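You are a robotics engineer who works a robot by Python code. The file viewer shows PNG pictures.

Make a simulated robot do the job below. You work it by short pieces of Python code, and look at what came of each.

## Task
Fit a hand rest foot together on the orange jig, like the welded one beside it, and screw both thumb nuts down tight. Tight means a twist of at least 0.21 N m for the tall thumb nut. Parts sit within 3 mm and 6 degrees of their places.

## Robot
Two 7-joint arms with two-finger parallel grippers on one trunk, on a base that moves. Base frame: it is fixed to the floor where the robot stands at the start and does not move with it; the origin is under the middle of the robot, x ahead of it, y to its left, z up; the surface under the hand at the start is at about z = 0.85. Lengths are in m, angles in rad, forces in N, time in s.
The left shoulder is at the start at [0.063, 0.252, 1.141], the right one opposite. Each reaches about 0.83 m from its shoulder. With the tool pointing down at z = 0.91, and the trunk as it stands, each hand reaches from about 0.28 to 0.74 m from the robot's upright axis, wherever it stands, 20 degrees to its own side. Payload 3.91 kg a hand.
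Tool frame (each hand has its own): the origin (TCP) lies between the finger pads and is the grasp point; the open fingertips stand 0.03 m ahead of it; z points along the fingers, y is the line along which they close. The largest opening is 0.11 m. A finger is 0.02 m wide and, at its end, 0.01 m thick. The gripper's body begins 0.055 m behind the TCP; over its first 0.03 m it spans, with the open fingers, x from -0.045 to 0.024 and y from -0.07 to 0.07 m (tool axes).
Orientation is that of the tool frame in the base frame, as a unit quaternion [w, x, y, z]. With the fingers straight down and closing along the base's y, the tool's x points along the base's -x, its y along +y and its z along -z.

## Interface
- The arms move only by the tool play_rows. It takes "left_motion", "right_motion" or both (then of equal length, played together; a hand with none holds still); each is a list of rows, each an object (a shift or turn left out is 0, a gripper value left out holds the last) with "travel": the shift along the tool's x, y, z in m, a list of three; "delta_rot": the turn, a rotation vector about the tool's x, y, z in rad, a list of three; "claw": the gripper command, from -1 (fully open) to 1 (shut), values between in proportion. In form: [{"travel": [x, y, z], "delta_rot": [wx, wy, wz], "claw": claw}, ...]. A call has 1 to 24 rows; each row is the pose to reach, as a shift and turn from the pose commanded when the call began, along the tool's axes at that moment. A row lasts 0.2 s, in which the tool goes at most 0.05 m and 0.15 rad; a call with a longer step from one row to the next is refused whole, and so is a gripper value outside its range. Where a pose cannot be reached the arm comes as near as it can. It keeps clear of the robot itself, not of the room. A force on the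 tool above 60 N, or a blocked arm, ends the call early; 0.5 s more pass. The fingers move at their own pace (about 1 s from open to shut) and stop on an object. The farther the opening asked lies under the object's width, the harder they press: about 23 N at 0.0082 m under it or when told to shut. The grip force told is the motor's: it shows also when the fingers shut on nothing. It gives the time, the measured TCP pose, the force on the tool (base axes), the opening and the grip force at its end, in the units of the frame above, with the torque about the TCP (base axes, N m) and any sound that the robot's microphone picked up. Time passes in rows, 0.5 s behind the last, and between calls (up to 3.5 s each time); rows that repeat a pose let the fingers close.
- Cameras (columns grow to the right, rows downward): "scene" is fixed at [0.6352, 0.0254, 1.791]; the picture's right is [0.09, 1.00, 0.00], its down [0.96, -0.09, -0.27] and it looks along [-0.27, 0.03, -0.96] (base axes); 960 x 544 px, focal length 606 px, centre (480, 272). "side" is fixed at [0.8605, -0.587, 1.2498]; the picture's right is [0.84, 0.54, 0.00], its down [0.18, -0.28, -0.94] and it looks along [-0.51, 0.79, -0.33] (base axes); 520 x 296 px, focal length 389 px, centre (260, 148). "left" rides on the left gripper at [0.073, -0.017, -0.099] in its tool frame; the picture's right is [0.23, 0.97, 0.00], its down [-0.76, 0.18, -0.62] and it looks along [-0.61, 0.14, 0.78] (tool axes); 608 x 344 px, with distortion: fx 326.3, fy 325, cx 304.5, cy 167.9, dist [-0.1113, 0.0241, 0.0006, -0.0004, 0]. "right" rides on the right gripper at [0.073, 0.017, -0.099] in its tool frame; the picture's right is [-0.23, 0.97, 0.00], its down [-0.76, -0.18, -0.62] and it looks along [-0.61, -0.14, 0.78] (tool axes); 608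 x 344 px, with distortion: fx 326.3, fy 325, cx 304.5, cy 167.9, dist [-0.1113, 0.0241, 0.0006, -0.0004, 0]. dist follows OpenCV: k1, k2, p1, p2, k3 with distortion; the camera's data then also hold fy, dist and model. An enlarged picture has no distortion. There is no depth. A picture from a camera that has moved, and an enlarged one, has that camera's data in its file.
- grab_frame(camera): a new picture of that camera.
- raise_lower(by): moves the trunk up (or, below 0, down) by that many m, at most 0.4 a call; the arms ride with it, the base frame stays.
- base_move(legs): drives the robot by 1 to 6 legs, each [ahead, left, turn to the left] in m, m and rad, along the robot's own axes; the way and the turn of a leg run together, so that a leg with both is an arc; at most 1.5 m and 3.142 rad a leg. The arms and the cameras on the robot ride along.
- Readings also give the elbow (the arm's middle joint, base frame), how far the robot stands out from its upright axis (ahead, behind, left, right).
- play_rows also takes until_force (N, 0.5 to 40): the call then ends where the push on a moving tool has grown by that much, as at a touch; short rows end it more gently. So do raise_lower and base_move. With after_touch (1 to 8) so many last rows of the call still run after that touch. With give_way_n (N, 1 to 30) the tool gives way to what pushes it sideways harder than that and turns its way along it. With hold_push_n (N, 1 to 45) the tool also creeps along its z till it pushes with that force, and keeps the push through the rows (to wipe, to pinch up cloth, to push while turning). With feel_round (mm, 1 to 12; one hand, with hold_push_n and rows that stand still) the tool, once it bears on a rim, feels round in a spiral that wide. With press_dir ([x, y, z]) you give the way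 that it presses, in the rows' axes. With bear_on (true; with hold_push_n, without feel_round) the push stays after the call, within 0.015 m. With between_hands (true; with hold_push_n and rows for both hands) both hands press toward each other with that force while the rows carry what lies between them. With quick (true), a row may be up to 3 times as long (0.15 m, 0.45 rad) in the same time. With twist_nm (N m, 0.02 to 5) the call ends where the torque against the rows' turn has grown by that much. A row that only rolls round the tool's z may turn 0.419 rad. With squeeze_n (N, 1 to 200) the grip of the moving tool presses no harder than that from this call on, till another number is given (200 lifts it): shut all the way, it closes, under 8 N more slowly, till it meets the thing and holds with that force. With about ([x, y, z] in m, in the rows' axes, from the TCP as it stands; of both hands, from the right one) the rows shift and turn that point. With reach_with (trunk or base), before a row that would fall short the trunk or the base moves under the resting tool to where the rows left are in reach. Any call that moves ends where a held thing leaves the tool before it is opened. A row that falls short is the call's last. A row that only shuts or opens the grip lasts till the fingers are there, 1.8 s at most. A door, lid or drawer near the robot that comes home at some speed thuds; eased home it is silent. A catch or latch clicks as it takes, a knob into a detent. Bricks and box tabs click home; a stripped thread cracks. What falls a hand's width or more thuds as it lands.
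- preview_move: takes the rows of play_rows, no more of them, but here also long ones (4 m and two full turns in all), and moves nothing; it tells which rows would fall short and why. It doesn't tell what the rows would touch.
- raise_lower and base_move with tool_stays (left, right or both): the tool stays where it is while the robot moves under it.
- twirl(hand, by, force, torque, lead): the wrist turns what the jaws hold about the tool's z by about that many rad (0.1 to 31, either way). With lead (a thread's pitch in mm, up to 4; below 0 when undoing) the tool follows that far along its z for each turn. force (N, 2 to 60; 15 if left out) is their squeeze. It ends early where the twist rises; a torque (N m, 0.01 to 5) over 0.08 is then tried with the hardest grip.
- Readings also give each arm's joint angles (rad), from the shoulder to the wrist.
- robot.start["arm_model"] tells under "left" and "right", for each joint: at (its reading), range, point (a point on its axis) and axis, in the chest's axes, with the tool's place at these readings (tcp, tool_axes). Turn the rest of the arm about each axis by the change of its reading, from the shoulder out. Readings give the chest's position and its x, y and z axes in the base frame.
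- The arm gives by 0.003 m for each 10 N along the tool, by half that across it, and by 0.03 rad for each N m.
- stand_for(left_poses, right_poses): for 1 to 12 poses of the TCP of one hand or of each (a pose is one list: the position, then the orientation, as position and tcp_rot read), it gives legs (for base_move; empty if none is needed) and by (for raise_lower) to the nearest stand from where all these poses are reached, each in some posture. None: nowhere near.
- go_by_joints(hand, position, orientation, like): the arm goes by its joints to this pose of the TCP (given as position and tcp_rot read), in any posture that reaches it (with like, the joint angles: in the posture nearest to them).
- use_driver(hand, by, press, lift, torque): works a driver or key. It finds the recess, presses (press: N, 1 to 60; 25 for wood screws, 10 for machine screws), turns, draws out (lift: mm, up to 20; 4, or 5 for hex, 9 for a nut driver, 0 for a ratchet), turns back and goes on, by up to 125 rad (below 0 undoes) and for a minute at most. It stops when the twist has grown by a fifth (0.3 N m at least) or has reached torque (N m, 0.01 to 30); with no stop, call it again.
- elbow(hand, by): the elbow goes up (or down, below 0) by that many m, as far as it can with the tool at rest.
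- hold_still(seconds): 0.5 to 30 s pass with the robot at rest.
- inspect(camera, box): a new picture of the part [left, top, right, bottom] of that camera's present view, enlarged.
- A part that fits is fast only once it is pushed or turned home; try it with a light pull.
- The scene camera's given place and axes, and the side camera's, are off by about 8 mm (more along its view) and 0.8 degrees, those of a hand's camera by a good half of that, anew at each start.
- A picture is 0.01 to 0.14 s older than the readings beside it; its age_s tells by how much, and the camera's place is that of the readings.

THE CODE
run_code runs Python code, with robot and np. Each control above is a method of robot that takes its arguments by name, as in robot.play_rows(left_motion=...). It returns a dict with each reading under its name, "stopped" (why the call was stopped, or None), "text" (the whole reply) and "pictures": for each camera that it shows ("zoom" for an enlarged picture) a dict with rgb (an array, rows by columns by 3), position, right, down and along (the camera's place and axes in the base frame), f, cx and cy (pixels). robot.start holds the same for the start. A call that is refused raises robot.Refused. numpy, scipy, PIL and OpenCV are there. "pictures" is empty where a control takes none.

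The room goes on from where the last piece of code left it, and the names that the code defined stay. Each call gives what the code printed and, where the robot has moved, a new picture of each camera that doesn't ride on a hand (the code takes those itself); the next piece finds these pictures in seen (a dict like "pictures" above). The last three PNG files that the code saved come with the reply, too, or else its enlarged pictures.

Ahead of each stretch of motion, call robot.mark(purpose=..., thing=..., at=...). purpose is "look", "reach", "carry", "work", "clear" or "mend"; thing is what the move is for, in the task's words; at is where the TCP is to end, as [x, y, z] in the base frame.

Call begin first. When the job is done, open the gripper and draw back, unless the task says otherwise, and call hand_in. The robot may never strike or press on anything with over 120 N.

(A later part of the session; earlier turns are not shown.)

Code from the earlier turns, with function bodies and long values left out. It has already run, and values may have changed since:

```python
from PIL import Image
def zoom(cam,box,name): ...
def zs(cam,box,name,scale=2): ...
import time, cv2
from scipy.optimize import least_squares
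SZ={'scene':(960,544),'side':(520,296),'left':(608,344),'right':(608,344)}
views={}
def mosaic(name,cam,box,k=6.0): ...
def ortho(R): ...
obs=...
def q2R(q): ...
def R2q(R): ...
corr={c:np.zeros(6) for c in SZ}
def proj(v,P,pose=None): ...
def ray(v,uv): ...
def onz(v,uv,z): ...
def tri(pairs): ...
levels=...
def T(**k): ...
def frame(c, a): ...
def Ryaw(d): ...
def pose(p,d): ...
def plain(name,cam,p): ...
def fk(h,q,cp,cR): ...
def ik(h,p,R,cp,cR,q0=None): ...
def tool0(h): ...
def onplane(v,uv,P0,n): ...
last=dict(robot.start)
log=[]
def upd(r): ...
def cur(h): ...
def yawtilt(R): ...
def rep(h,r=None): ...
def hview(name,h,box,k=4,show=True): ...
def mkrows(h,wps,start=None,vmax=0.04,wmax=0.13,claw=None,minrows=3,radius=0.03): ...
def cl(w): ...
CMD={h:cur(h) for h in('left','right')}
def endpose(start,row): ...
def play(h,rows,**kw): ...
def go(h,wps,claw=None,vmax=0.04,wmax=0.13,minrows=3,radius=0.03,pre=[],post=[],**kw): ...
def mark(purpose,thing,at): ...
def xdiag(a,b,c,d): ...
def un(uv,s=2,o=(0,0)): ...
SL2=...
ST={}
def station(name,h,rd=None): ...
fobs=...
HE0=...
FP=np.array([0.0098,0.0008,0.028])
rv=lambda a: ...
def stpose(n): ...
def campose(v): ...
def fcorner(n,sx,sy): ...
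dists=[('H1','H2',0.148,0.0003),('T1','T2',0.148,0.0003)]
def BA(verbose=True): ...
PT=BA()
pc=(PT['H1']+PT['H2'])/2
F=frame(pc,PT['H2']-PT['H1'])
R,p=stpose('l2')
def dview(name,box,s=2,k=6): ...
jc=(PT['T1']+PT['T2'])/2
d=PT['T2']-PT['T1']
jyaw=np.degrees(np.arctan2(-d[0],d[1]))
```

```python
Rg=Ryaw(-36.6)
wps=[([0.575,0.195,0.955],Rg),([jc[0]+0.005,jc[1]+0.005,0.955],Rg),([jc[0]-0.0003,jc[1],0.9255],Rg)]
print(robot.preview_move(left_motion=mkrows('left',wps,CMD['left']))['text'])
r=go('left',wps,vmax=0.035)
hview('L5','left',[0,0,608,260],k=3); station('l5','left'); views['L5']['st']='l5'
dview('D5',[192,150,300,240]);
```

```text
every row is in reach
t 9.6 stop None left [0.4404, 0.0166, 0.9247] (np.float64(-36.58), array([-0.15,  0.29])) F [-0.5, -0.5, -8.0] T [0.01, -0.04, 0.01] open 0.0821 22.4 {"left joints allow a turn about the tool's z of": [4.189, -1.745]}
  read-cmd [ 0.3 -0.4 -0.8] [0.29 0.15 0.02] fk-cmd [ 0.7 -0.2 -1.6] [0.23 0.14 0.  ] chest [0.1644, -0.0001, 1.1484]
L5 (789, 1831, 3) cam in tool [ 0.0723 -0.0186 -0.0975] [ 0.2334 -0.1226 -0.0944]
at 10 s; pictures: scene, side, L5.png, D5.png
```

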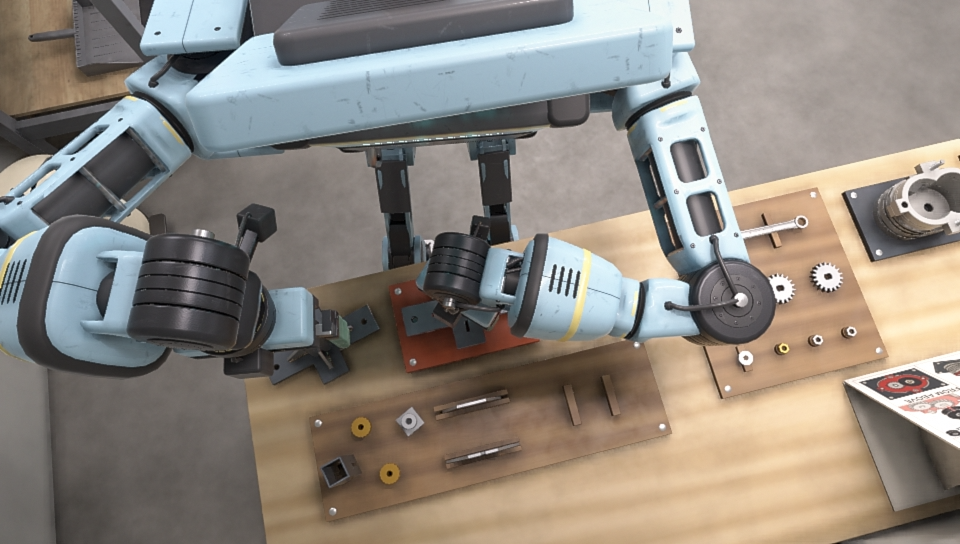

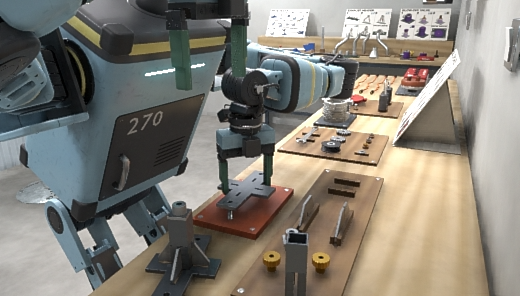

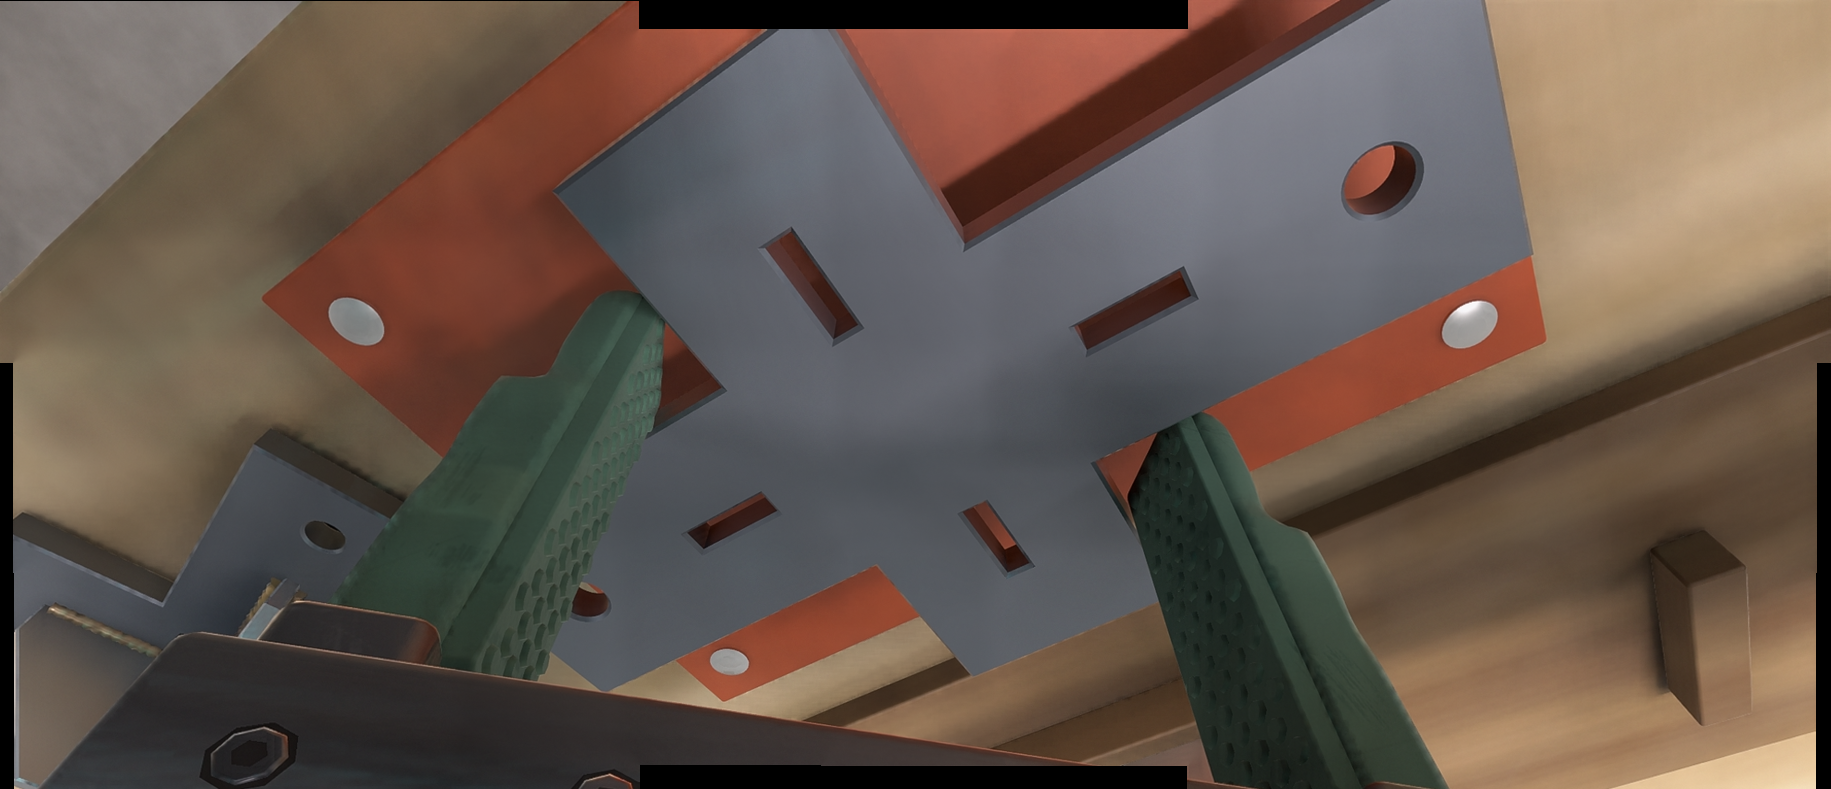

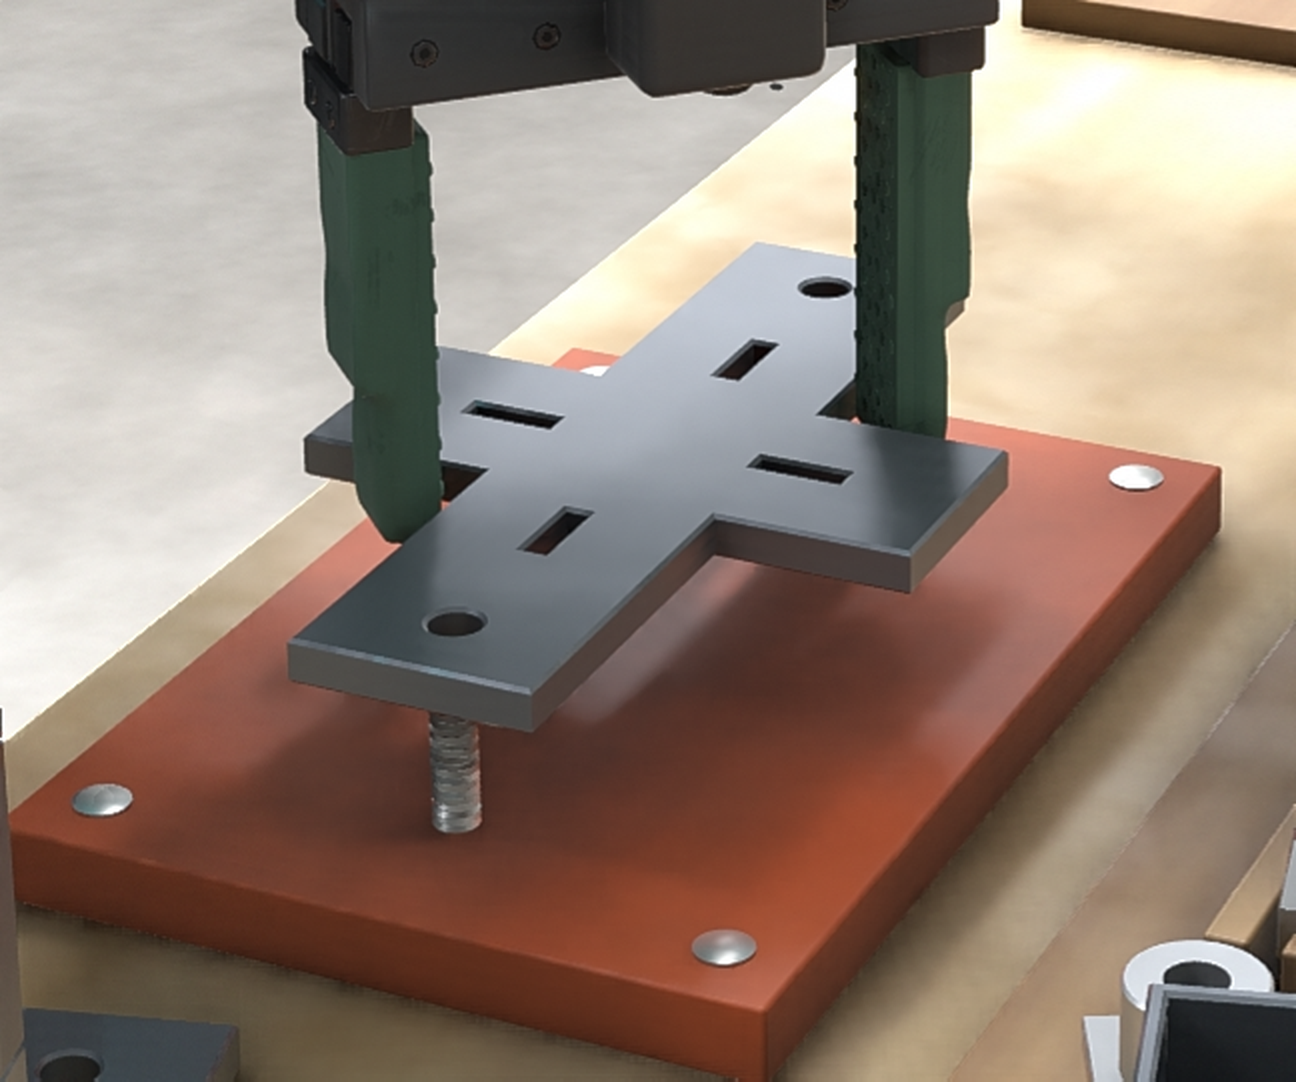

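```python
obs['L5']=dict(J1=(356.3,321.3),J3=(1469.5,324),J4=(729.3,661.7),SH2=(324,536),H2b=(1382.5,181),
  K3b=xdiag((757,247),(793,227),(864,328),(832,346)),K2b=xdiag((1069,327),(1185,266),(1199,298),(1086,356)),K1b=xdiag((682,533),(762,491),(780,511),(702,553)),K4b=xdiag((958,513),(988,500),(1036,566),(1008,578)))
obs['D5']={k:un(uv) for k,uv in dict(H1b=(455,622.5),H2b=(825.5,287),K1b=(555.5,530.5),K2b=(744.5,359.5),K3b=(513,415),K4b=(800.5,469),J1=(102,800),J4=(724,947),J3=(1136,477)).items()}
PT=BA(False)
jc=(PT['T1']+PT['T2'])/2; FJ=frame(jc,PT['T2']-PT['T1']); print(jc)
for k in['H2b','K1b','K2b','K3b','K4b']: print(k,FJ(PT[k]))
print('H1b',FJ(onz(views['D5'],obs['D5']['H1b'],2*PT['K1b'][2]-PT['K3b'][2]/2-PT['K4b'][2]/2)))
for k in['J1','J2','J3','J4','T1','T2']: print(k,FJ(PT[k]))
```

```text
S0 {} 0.16
D0 {} 0.31
L0 {'K3': [0.0, 1.1]} 0.42
R0 {} 0.33
L1 {} 0.33
R1 {} 0.24
L2 {'K3': [-0.5, -1.3]} 0.54
L5 {} 0.13
D5 {} 0.19
  f L0f l0 -1 1 [ 0.1 -1.6]
  f D0f l0 1 1 [ 0.7 -2.2]
  f D0f l0 -1 1 [-2.2 -0.3]
  f D2 l2 -1 1 [1.9 0.6]
scene [-0.0049  0.0028  0.     -0.0033 -0.001  -0.0001] [0.0018 0.0015 0.0011 0.0014 0.0017 0.0018]
side [ 0.0001  0.0044  0.0069 -0.0007 -0.0012 -0.0098] [0.0008 0.0011 0.001  0.0009 0.0017 0.0011]
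left [ 0.0063 -0.0011 -0.0007  0.0001 -0.0022 -0.0008] [0.0017 0.0015 0.001  0.0003 0.0011 0.0014]
right [ 0.0037  0.0007 -0.0014  0.0007  0.0004  0.0036] [0.0018 0.0016 0.0011 0.0003 0.0011 0.0014]
FP [0.0096 0.0009 0.0275] [0.0001 0.0001 0.0017]
l0 [-0.0002  0.0006  0.0008  0.0003  0.0003 -0.0006] [0.4844 0.2117 1.0999] (np.float64(-0.07), array([-0.15, -0.24]))
r0 [-0.0007  0.0008  0.0004 -0.0001 -0.0002 -0.0002] [ 0.3974 -0.1684  1.1863] (np.float64(0.02), array([0.07, 0.07]))
l1 [ 0.0004  0.0009  0.0006 -0.0001  0.0001 -0.0004] [0.6025 0.2114 1.0997] (np.float64(-0.08), array([-0.05, -0.21]))
r1 [ 0.0005  0.0003  0.0002 -0.0002 -0.0004  0.0005] [ 0.5159 -0.1689  1.1859] (np.float64(0.01), array([0.1 , 0.14]))
l2 [ 0.0009 -0.0012 -0.0019 -0.0005  0.      0.0007] [0.5917 0.2006 0.9347] (np.float64(-37.09), array([-0.15,  0.13]))
l5 [-0.0011  0.0005  0.0005  0.0006  0.0001  0.    ] [0.441  0.0167 0.9247] (np.float64(-36.55), array([-0.17,  0.23]))
[0.4401 0.017  0.8904]
H2b [73.7  0.3 13.4]
K1b [-38.    0.6  13.3]
K2b [37.7  0.5 13.5]
K3b [ -0.5 -27.1  13.5]
K4b [-0.1 28.8 13.5]
H1b [-73.8   0.8  13.1]
J1 [-92.1 -56.9 -23.2]
J2 [ 91.7 -56.9 -23.2]
J3 [ 91.8  57.  -23.2]
J4 [-92.1  57.1 -23.2]
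T1 [-74.   0.  -0.]
T2 [74. -0.  0.]
at 10 s; pictures: none, as the robot has not moved
```

```python
d=PT['T2']-PT['T1']; U=np.array([d[0],d[1],0]); U/=np.linalg.norm(U); V=np.array([U[1],-U[0],0]); Z=np.array([0,0,1.])
p=CMD['left'][0]+0.0002*U-0.00065*V
r=go('left',[(p-0.003*Z,Rg),(p-0.0300*Z,Rg)],until_force=8,radius=0.001)
print(r['text'])
dview('D6',[192,165,300,240]);
```

```text
t 11.1 stop None left [0.4392, 0.0165, 0.8952] (np.float64(-36.58), array([-0.15,  0.29])) F [0.0, 0.5, -6.0] T [0.01, -0.04, 0.01] open 0.0821 22.3 {"left joints allow a turn about the tool's z of": [4.189, -1.745]}
  read-cmd [-0.2 -0.6 -0.3] [0.29 0.15 0.02] fk-cmd [ 0.2  0.1 -1.4] [0.28 0.15 0.12] chest [0.1644, -0.0001, 1.1484]
time_s: 11.1
left_position: [0.4392, 0.0165, 0.8952]
left_tcp_rot: [-0.002, 0.314, 0.95, 0.002]
left_wrist_force: [0.0, 0.5, -6.0]
left_torque: [0.01, -0.04, 0.01]
left_opening: 0.0821
left_gripper_force: 22.3
left_joint angles: [1.841, 0.29, -1.588, 2.166, 1.382, -1.618, 1.237]
left_elbow: [0.5023, 0.318, 1.0772]
right_position: [0.5176, -0.1683, 1.1845]
right_tcp_rot: [0.001, 0.0, 1.0, 0.001]
right_wrist_force: [0.6, -0.6, -0.5]
right_torque: [0.0, 0.05, -0.04]
right_opening: 0.1102
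right_gripper_force: 0.1
right_joint angles: [2.328, 0.656, -1.169, 1.915, -1.117, 2.011, -1.73]
right_elbow: [0.4497, -0.4355, 1.2344]
left joints allow a turn about the tool's z of: [4.189, -1.745]
trunk travel left (down, up): [-0.404, 0.11]
robot x, y, heading: [0.1184, 0.0011, -0.002]
stands out: [0.453, 0.289, 0.379, 0.506]
chest position: [0.1644, -0.0001, 1.1484]
chest axes: [[0.8951, 0.0, -0.4459], [0.0, 1.0, 0.0], [0.4459, 0.0, 0.8951]]
at 11 s; pictures: scene, side, D6.png
```

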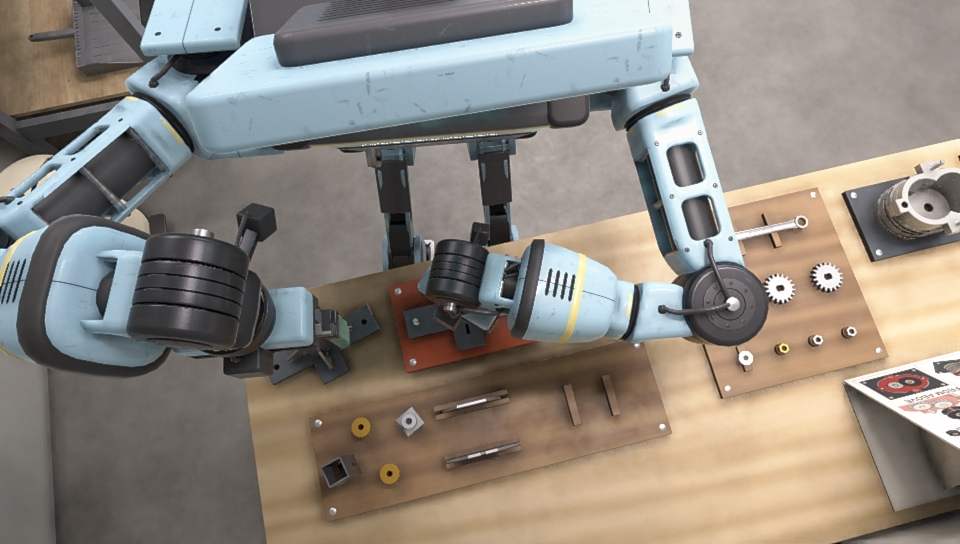

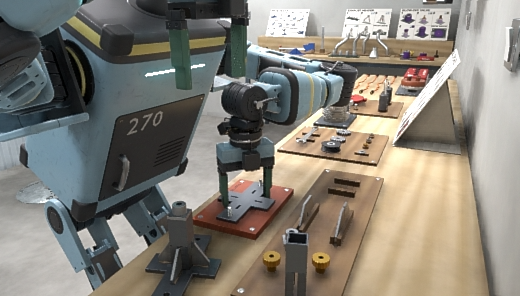

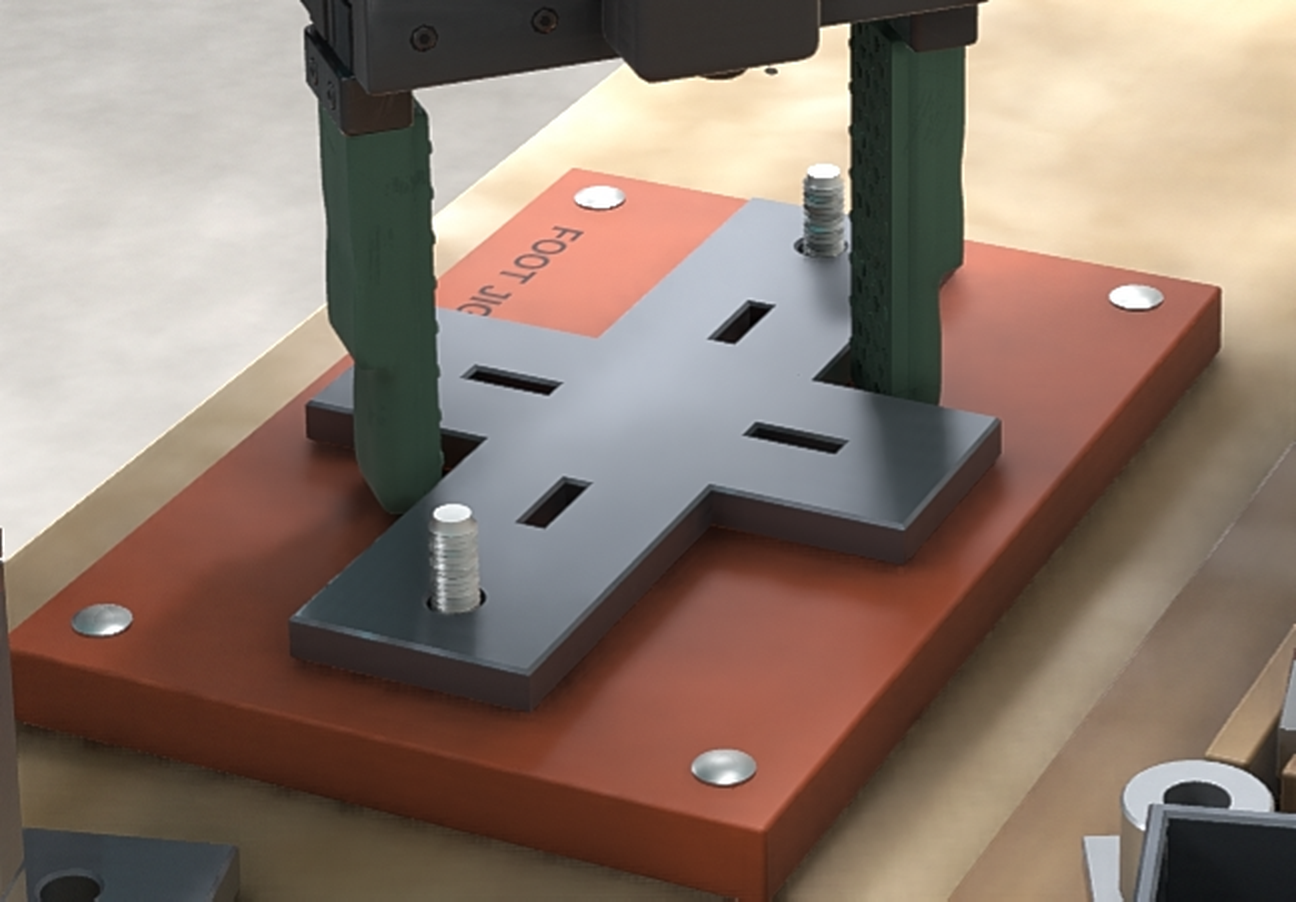

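```python
r=play('left',[{'travel':[0,0,0.002]},{'travel':[0,0,0.002],'claw':cl(0.096)}])
def TT(**k):
    P=T(**k); e=max(np.abs(proj(views[n],P)[0]-uv).max() for n,uv in k.items())
    if e>1.5: print('  resid',round(e,1),k)
    return P
A=[TT(S0=(1091,1054),D0=(1231,341),L1=(331,186)),TT(S0=(1237,1018),D0=(1263,281),L1=(515,202),R1=(1009,337)),TT(S0=(1240,1029),D0=(1274,282),L1=(519,219),R1=(1009,346)),TT(S0=(1094,1066),D0=(1244,343),L1=(336,202))]
B=[TT(S0=(1034,803),L0=(346,385),D0=(1009,295),R1=(860,177)),TT(S0=(1177,768),L0=(520,398),D0=(1049,241),R1=(1009,124)),TT(S0=(1180,780),L0=(525,413),D0=(1060,242),R1=(1009,136)),TT(S0=(1037,815),L0=(352,399),D0=(1021,297),R1=(862,189))]
def yawof(d): return np.degrees(np.arctan2(-d[0],d[1]))
cA=np.mean(A,0); cB=np.mean(B,0); yA=yawof(A[1]+A[2]-A[0]-A[3]); yB=yawof(B[1]+B[2]-B[0]-B[3]); print(cA,yA,cB,yB)
if last['left_opening']>0.09:
    mark('reach','long rib of the foot',[cA[0],cA[1],0.912])
    p=CMD['left'][0]; RA=Ryaw(8.2-90)
    wps=[([p[0],p[1],0.965],Rg),([cA[0],cA[1],0.975],RA),([cA[0],cA[1],0.952],RA)]
    rows=mkrows('left',wps,CMD['left'])
    for row in rows:
        if endpose(CMD['left'],row)[0][2]>0.93: row['claw']=cl(0.03)
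    print(robot.preview_move(left_motion=rows)['text'])
    r=play('left',rows)
    hview('L7','left',[0,0,608,260],k=3); station('l7','left'); views['L7']['st']='l7'
    dview('D7',[295,175,382,250]);
```

```text
t 11.8 stop None left [0.4403, 0.017, 0.894] (np.float64(-36.58), array([-0.18,  0.18])) F [0.3, 0.1, 2.8] T [-0.03, 0.04, 0.02] open 0.0956 0.1 {"left joints allow a turn about the tool's z of": [4.189, -1.745]}
  read-cmd [ 0.9 -0.1  0.5] [0.18 0.18 0.02] fk-cmd [ 0.9 -0.5  0.4] [0.04 0.1  0.12] chest [0.1641, -0.0001, 1.1485]
[0.6509 0.0274 0.911 ] 8.037013449988919 [0.5816 0.0173 0.9113] 8.075924539986532
every row is in reach
t 14.3 stop None left [0.6511, 0.0284, 0.9518] (np.float64(-81.89), array([-0.09,  0.08])) F [1.0, -0.1, -0.3] T [-0.01, -0.05, 0.0] open 0.0297 0.0 {"left joints allow a turn about the tool's z of": [2.618, -3.142]}
  read-cmd [ 0.2  1.  -0.2] [ 0.08  0.09 -0.09] fk-cmd [ 1.8  2.  -0.8] [-0.06  0.04  0.03] chest [0.1646, 0.0003, 1.1496]
L7 (789, 1831, 3) cam in tool [ 0.073  -0.0159 -0.0966] [-0.0157 -0.0909 -0.0475]
at 14 s; pictures: scene, side, L7.png, D7.png
```

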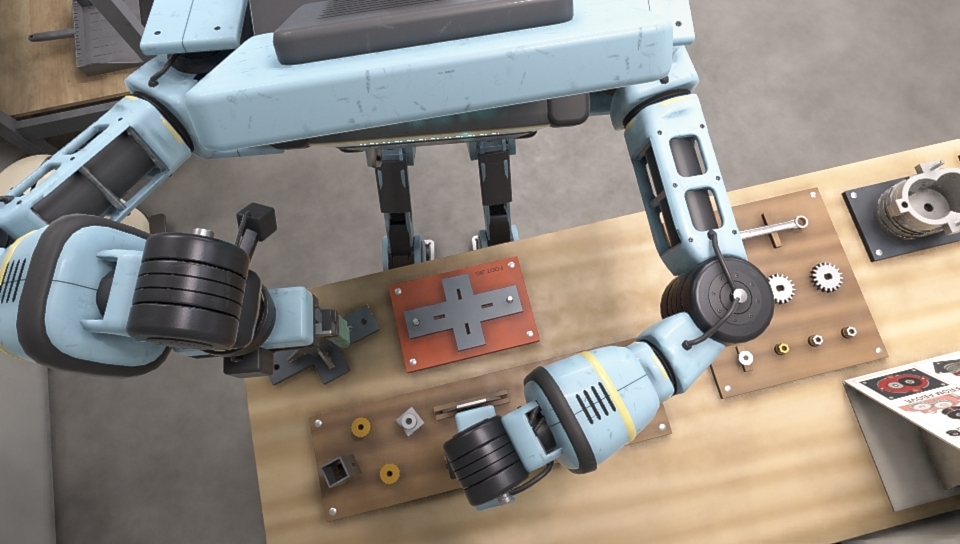

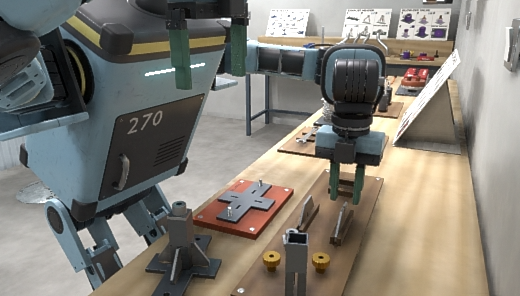

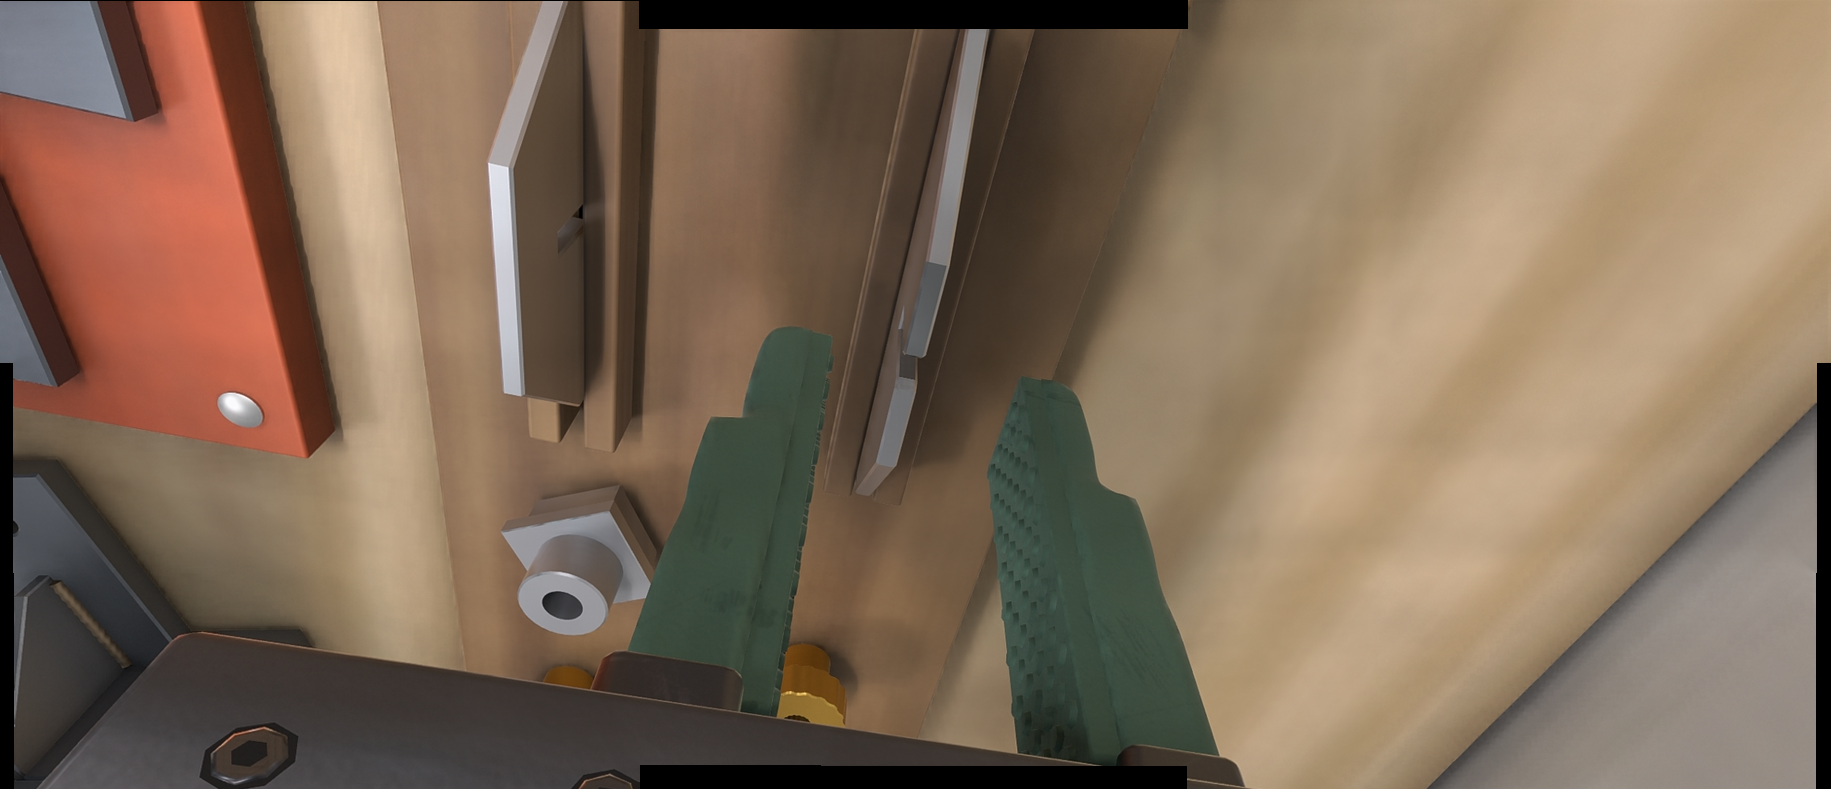

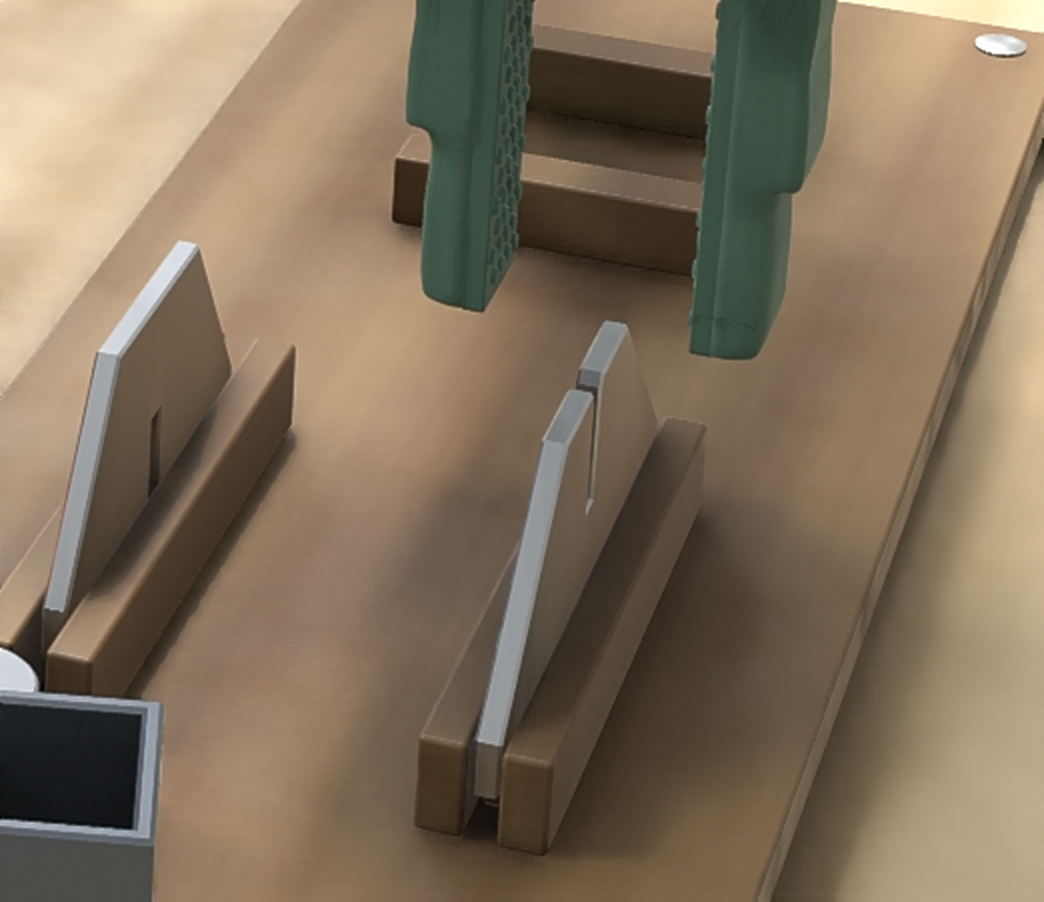

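```python
obs['S0'].update(A0=(1091,1054),A1=(1237,1018),A2=(1240,1029),A3=(1094,1066),Bb0=(1034,803),Bb1=(1177,768),Bb2=(1180,780),Bb3=(1037,815))
obs['D0'].update(A0=(1231,341),A1=(1263,281),A2=(1274,282),A3=(1244,343),Bb0=(1009,295),Bb1=(1049,241),Bb2=(1060,242),Bb3=(1021,297))
obs['L1'].update(A0=(331,186),A1=(515,202),A2=(519,219),A3=(336,202))
obs['L0'].update(Bb0=(346,385),Bb1=(520,398),Bb2=(525,413),Bb3=(352,399))
obs['L7']=dict(J4=(240.3,409.5),C=(562.3,605),A1=(926,262),A2=(947,265),A3=(895,466),A0=(878,464),Bb1=(489,162),Bb2=(510,167),Bb3=(522,396),Bb0=(504,393))
fobs+=[('L7','l7',1,-1,(832,335)),('L7','l7',1,1,(1021,375)),('L7','l7',-1,1,(988,469)),('D7','l7',-1,-1,un((484,312))),('D7','l7',-1,1,un((690,354)))]
PT=BA(False)
cA=np.mean([PT['A%d'%i] for i in range(4)],0); cB=np.mean([PT['Bb%d'%i] for i in range(4)],0)
R,p=stpose('l7'); print(cA,cB,R.T@(cA-p),[R.T@(PT['A%d'%i]-p) for i in range(4)])
v=mosaic('S7','scene',[385,255,545,375],k=6); Image.fromarray(v['rgb']).save('S7.png')
dview('D7j',[192,165,300,240]);
```

```text
S0 {'A1': [-0.1, -1.2], 'Bb2': [1.1, -0.0]} 0.32
D0 {'Bb3': [-1.4, -0.3]} 0.37
L0 {'K3': [0.1, 1.1]} 0.46
R0 {} 0.34
L1 {'A1': [-1.2, 0.3], 'A2': [-0.6, -1.2], 'A3': [1.1, 0.1]} 0.58
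R1 {} 0.23
L2 {'K3': [-0.5, -1.2]} 0.54
L5 {} 0.16
D5 {} 0.19
L7 {'A1': [1.1, -0.7], 'A0': [-1.1, -0.5]} 0.54
  f L0f l0 1 1 [-1.5 -0.6]
  f L0f l0 -1 1 [-0.5 -1.8]
  f D0f l0 1 1 [ 0.9 -2.1]
  f D0f l0 -1 1 [-1.9 -0.1]
  f D2 l2 1 1 [1.6 1.1]
  f D2 l2 -1 1 [2.2 1. ]
  f D7 l7 -1 1 [-0.1 -1.9]
scene [-0.0053  0.0029  0.0003 -0.0033 -0.0014  0.0002] [0.0017 0.0013 0.001  0.0012 0.0016 0.0018]
side [-0.0001  0.0049  0.0066 -0.0012 -0.0014 -0.0092] [0.0007 0.001  0.0009 0.0008 0.0017 0.001 ]
left [ 0.0055 -0.002  -0.0009  0.0003 -0.0023 -0.001 ] [0.0015 0.0013 0.0009 0.0002 0.0011 0.0014]
right [ 0.0036  0.0007 -0.0012  0.0007  0.0004  0.0035] [0.0018 0.0015 0.0011 0.0003 0.0011 0.0014]
FP [0.0097 0.0009 0.0275] [0.0001 0.0001 0.0017]
l0 [ 0.0005  0.0014  0.0013  0.0004  0.0002 -0.0007] [0.4845 0.2116 1.0998] (np.float64(-0.04), array([-0.19, -0.2 ]))
r0 [-0.0006  0.0007  0.0003 -0.0002 -0.0001 -0.0003] [ 0.3973 -0.1683  1.1862] (np.float64(0.02), array([0.08, 0.08]))
l1 [ 0.0009  0.0013  0.0011 -0.0002 -0.     -0.0003] [0.6024 0.2113 1.0998] (np.float64(-0.05), array([-0.07, -0.18]))
r1 [ 0.0006  0.0006  0.0001 -0.0003 -0.0003  0.0004] [ 0.5158 -0.1688  1.1858] (np.float64(0.01), array([0.08, 0.15]))
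l2 [ 0.0012 -0.0012 -0.0018 -0.0006 -0.0001  0.0008] [0.5916 0.2005 0.9348] (np.float64(-37.08), array([-0.15,  0.14]))
l5 [-0.0004  0.0006  0.0006  0.0006  0.0001 -0.0001] [0.441  0.0167 0.9246] (np.float64(-36.55), array([-0.18,  0.26]))
l7 [-0.0021  0.0016 -0.0008  0.0004  0.0002  0.0002] [0.6515 0.0286 0.952 ] (np.float64(-81.93), array([-0.18, -0.05]))
[0.6507 0.0274 0.9113] [0.5814 0.0175 0.9115] [-0.0011 -0.0008  0.0407] [array([-0.0223, -0.0024,  0.0407]), array([ 0.0198, -0.0026,  0.0409]), array([0.0201, 0.0009, 0.0405]), array([-0.0221,  0.001 ,  0.0407])]
at 14 s; pictures: S7.png, D7j.png
```

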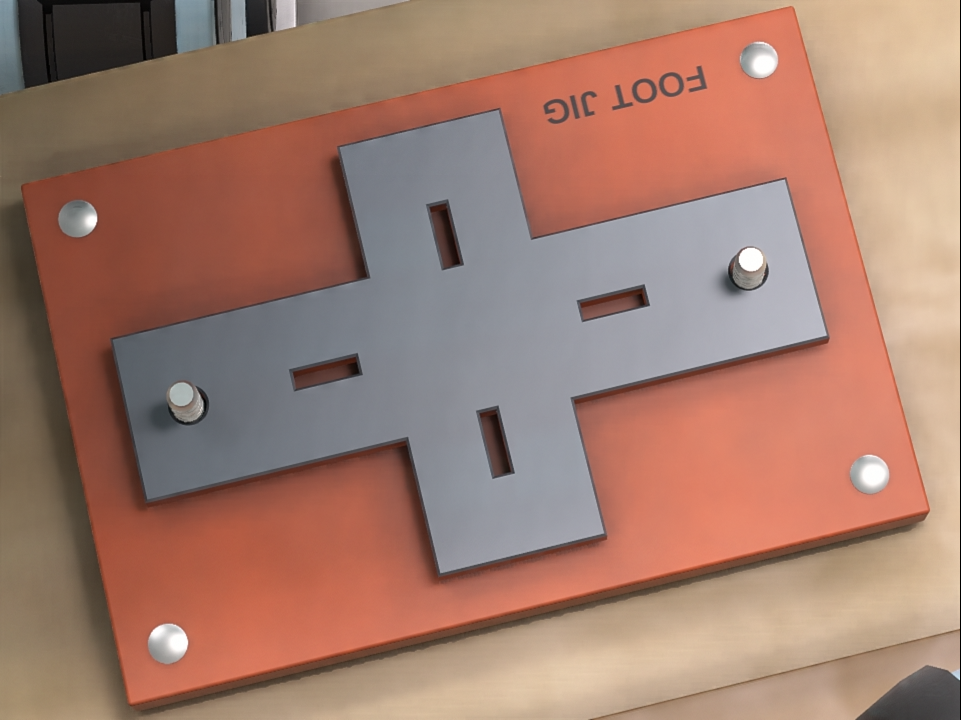

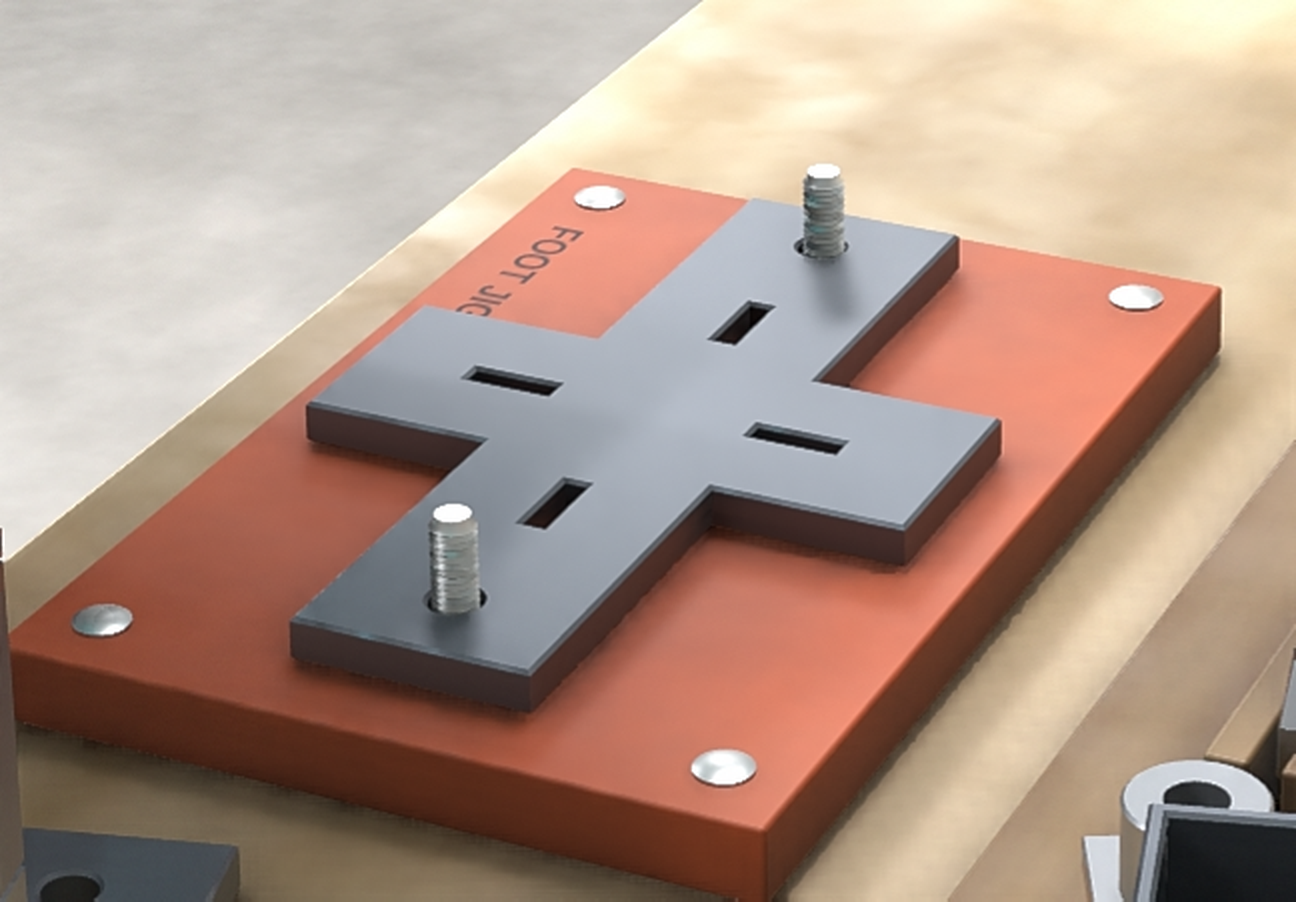

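```python
obs['S7']=dict(K1c=xdiag((289,370),(358,353),(362,374),(294,391)),K2c=xdiag((577,301),(645,285),(650,305),(582,322)),K3c=xdiag((427,204),(448,200),(464,265),(442,270)),K4c=xdiag((476,411),(498,406),(515,474),(493,479)),T1=(181,393.5),T2=(750.7,259),J1=(77.5,218.5),J2=(758.7,60),J3=(869.3,474),J4=(167.5,643.5))
obs['D7j']={k:un(uv) for k,uv in dict(K1c=(555,503.5),K2c=(741.5,323.5),K3c=(513,381),K4c=(796,439)).items()}
p=CMD['left'][0]+[-0.0008,-0.0012,0]; p[2]=0.912
r=go('left',[(p,RA)],claw=cl(0.02),post=[{},{'claw':1.0}])
hview('L8','left',[180,0,420,220],k=4); station('l8','left'); views['L8']['st']='l8'
dview('D8',[295,175,382,250]);
```

```text
t 15.8 stop None left [0.651, 0.0293, 0.911] (np.float64(-81.89), array([-0.09,  0.08])) F [0.0, -0.4, 1.1] T [-0.03, 0.02, 0.0] open 0.0037 23.2 {'left_mean force': [-0.11, -0.28, 0.27], 'right_mean force': [-0.13, -0.04, -0.08], "left joints allow a turn about the tool's z of": [2.618, -3.316]}
  read-cmd [ 0.9  3.1 -1. ] [ 0.08  0.09 -0.09] fk-cmd [ 1.6  1.  -0.8] [-0.02  0.04 -0.09] chest [0.1648, 0.0002, 1.1493]
L8 (891, 998, 3) cam in tool [ 0.0695 -0.0181 -0.0979] [ 0.0897 -0.0689 -0.0835]
at 16 s; pictures: scene, side, L8.png, D8.png
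```

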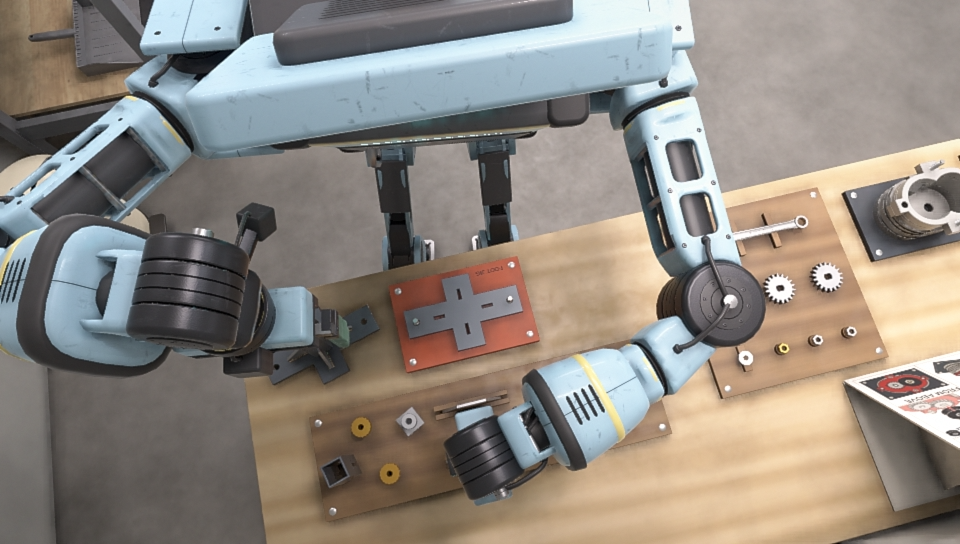

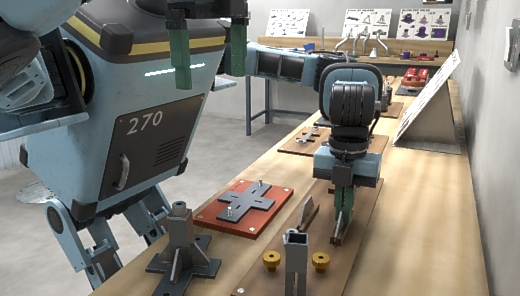

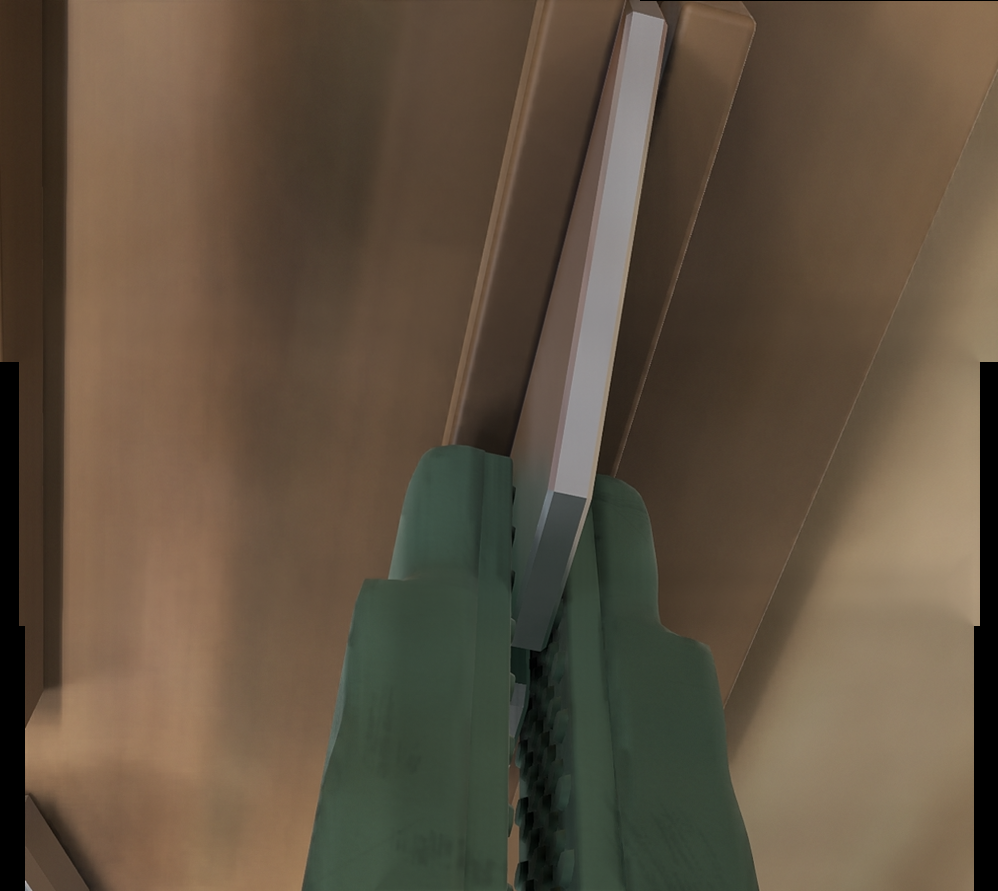

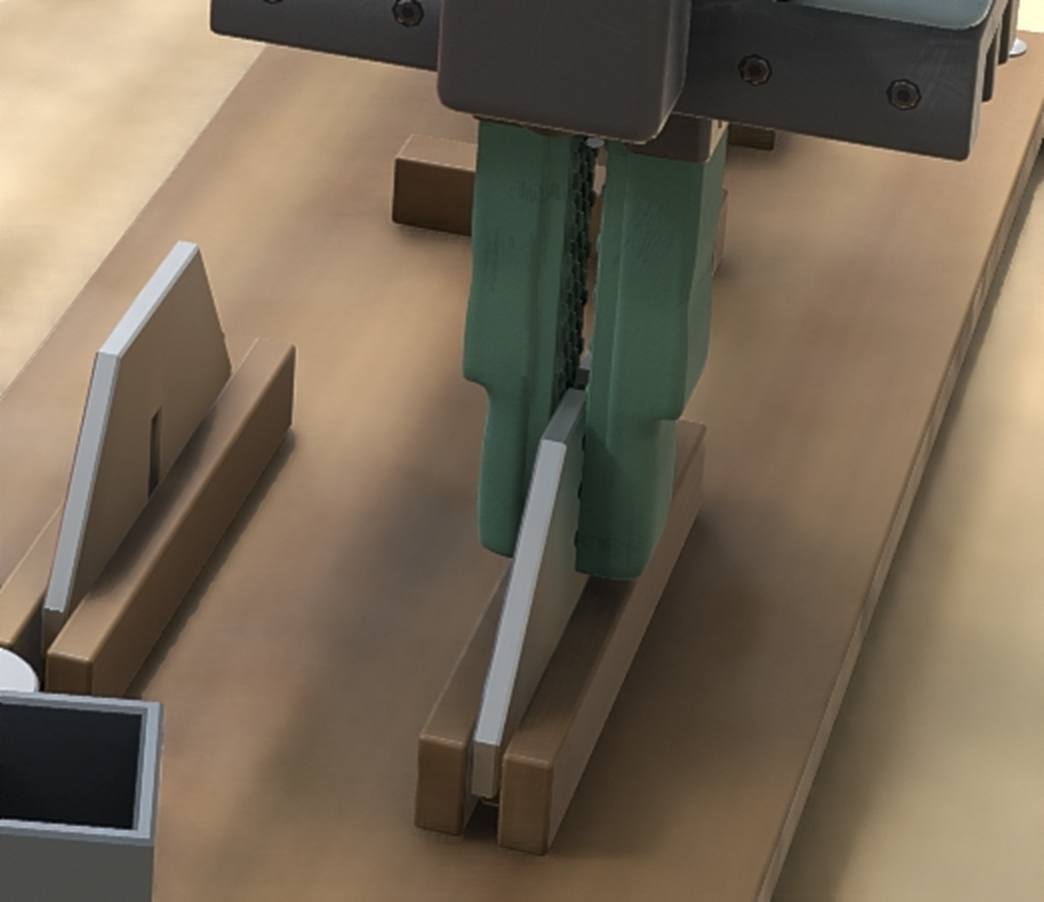

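```python
def station(name,h,rd=None):
    rd=last if rd is None else rd
    pf,Rf,_=fk(h,rd[h+'_joint angles'],np.array(rd['chest position']),np.array(rd['chest axes']).T)
    ST[name]=dict(h=h,p=0.4*np.array(rd[h+'_position'])+0.6*(pf+([0,-0.0003,0.0006] if h=='left' else [0,0,0])),R=ortho(q2R(rd[h+'_tcp_rot'])+Rf),open=rd[h+'_opening'],d=np.zeros(6),cmd=CMD[h])
def hv(n,h,box,k=3,show=True):
    v=hview(n,h,box,k,show); station(n.lower(),h); v['st']=n.lower(); return v
mark('carry','long rib of the foot',[jc[0],jc[1],0.917])
p=CMD['left'][0]
wps=[([p[0],p[1],0.985],RA),([jc[0],jc[1],0.985],RA),([jc[0]-0.0006,jc[1]+0.0002,0.9285],RA)]
r=go('left',wps,radius=0.035)
hv('L9','left',[40,0,600,260],k=3)
dview('D9',[192,165,300,240]);
```

```text
t 18.3 stop None left [0.4398, 0.0184, 0.928] (np.float64(-81.89), array([-0.09,  0.08])) F [-0.7, 0.1, -0.6] T [-0.04, 0.01, 0.01] open 0.0038 23.4 {"left joints allow a turn about the tool's z of": [3.316, -2.618]}
  read-cmd [ 0.3  1.2 -0.5] [ 0.08  0.09 -0.09] fk-cmd [-0.2  0.8  0.2] [-0.02  0.14 -0.  ] chest [0.1637, 0.0005, 1.1491]
L9 (799, 1705, 3) cam in tool [ 0.0726 -0.0172 -0.0979] [-0.05   -0.0647 -0.0396]
at 18 s; pictures: scene, side, L9.png, D9.png
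```

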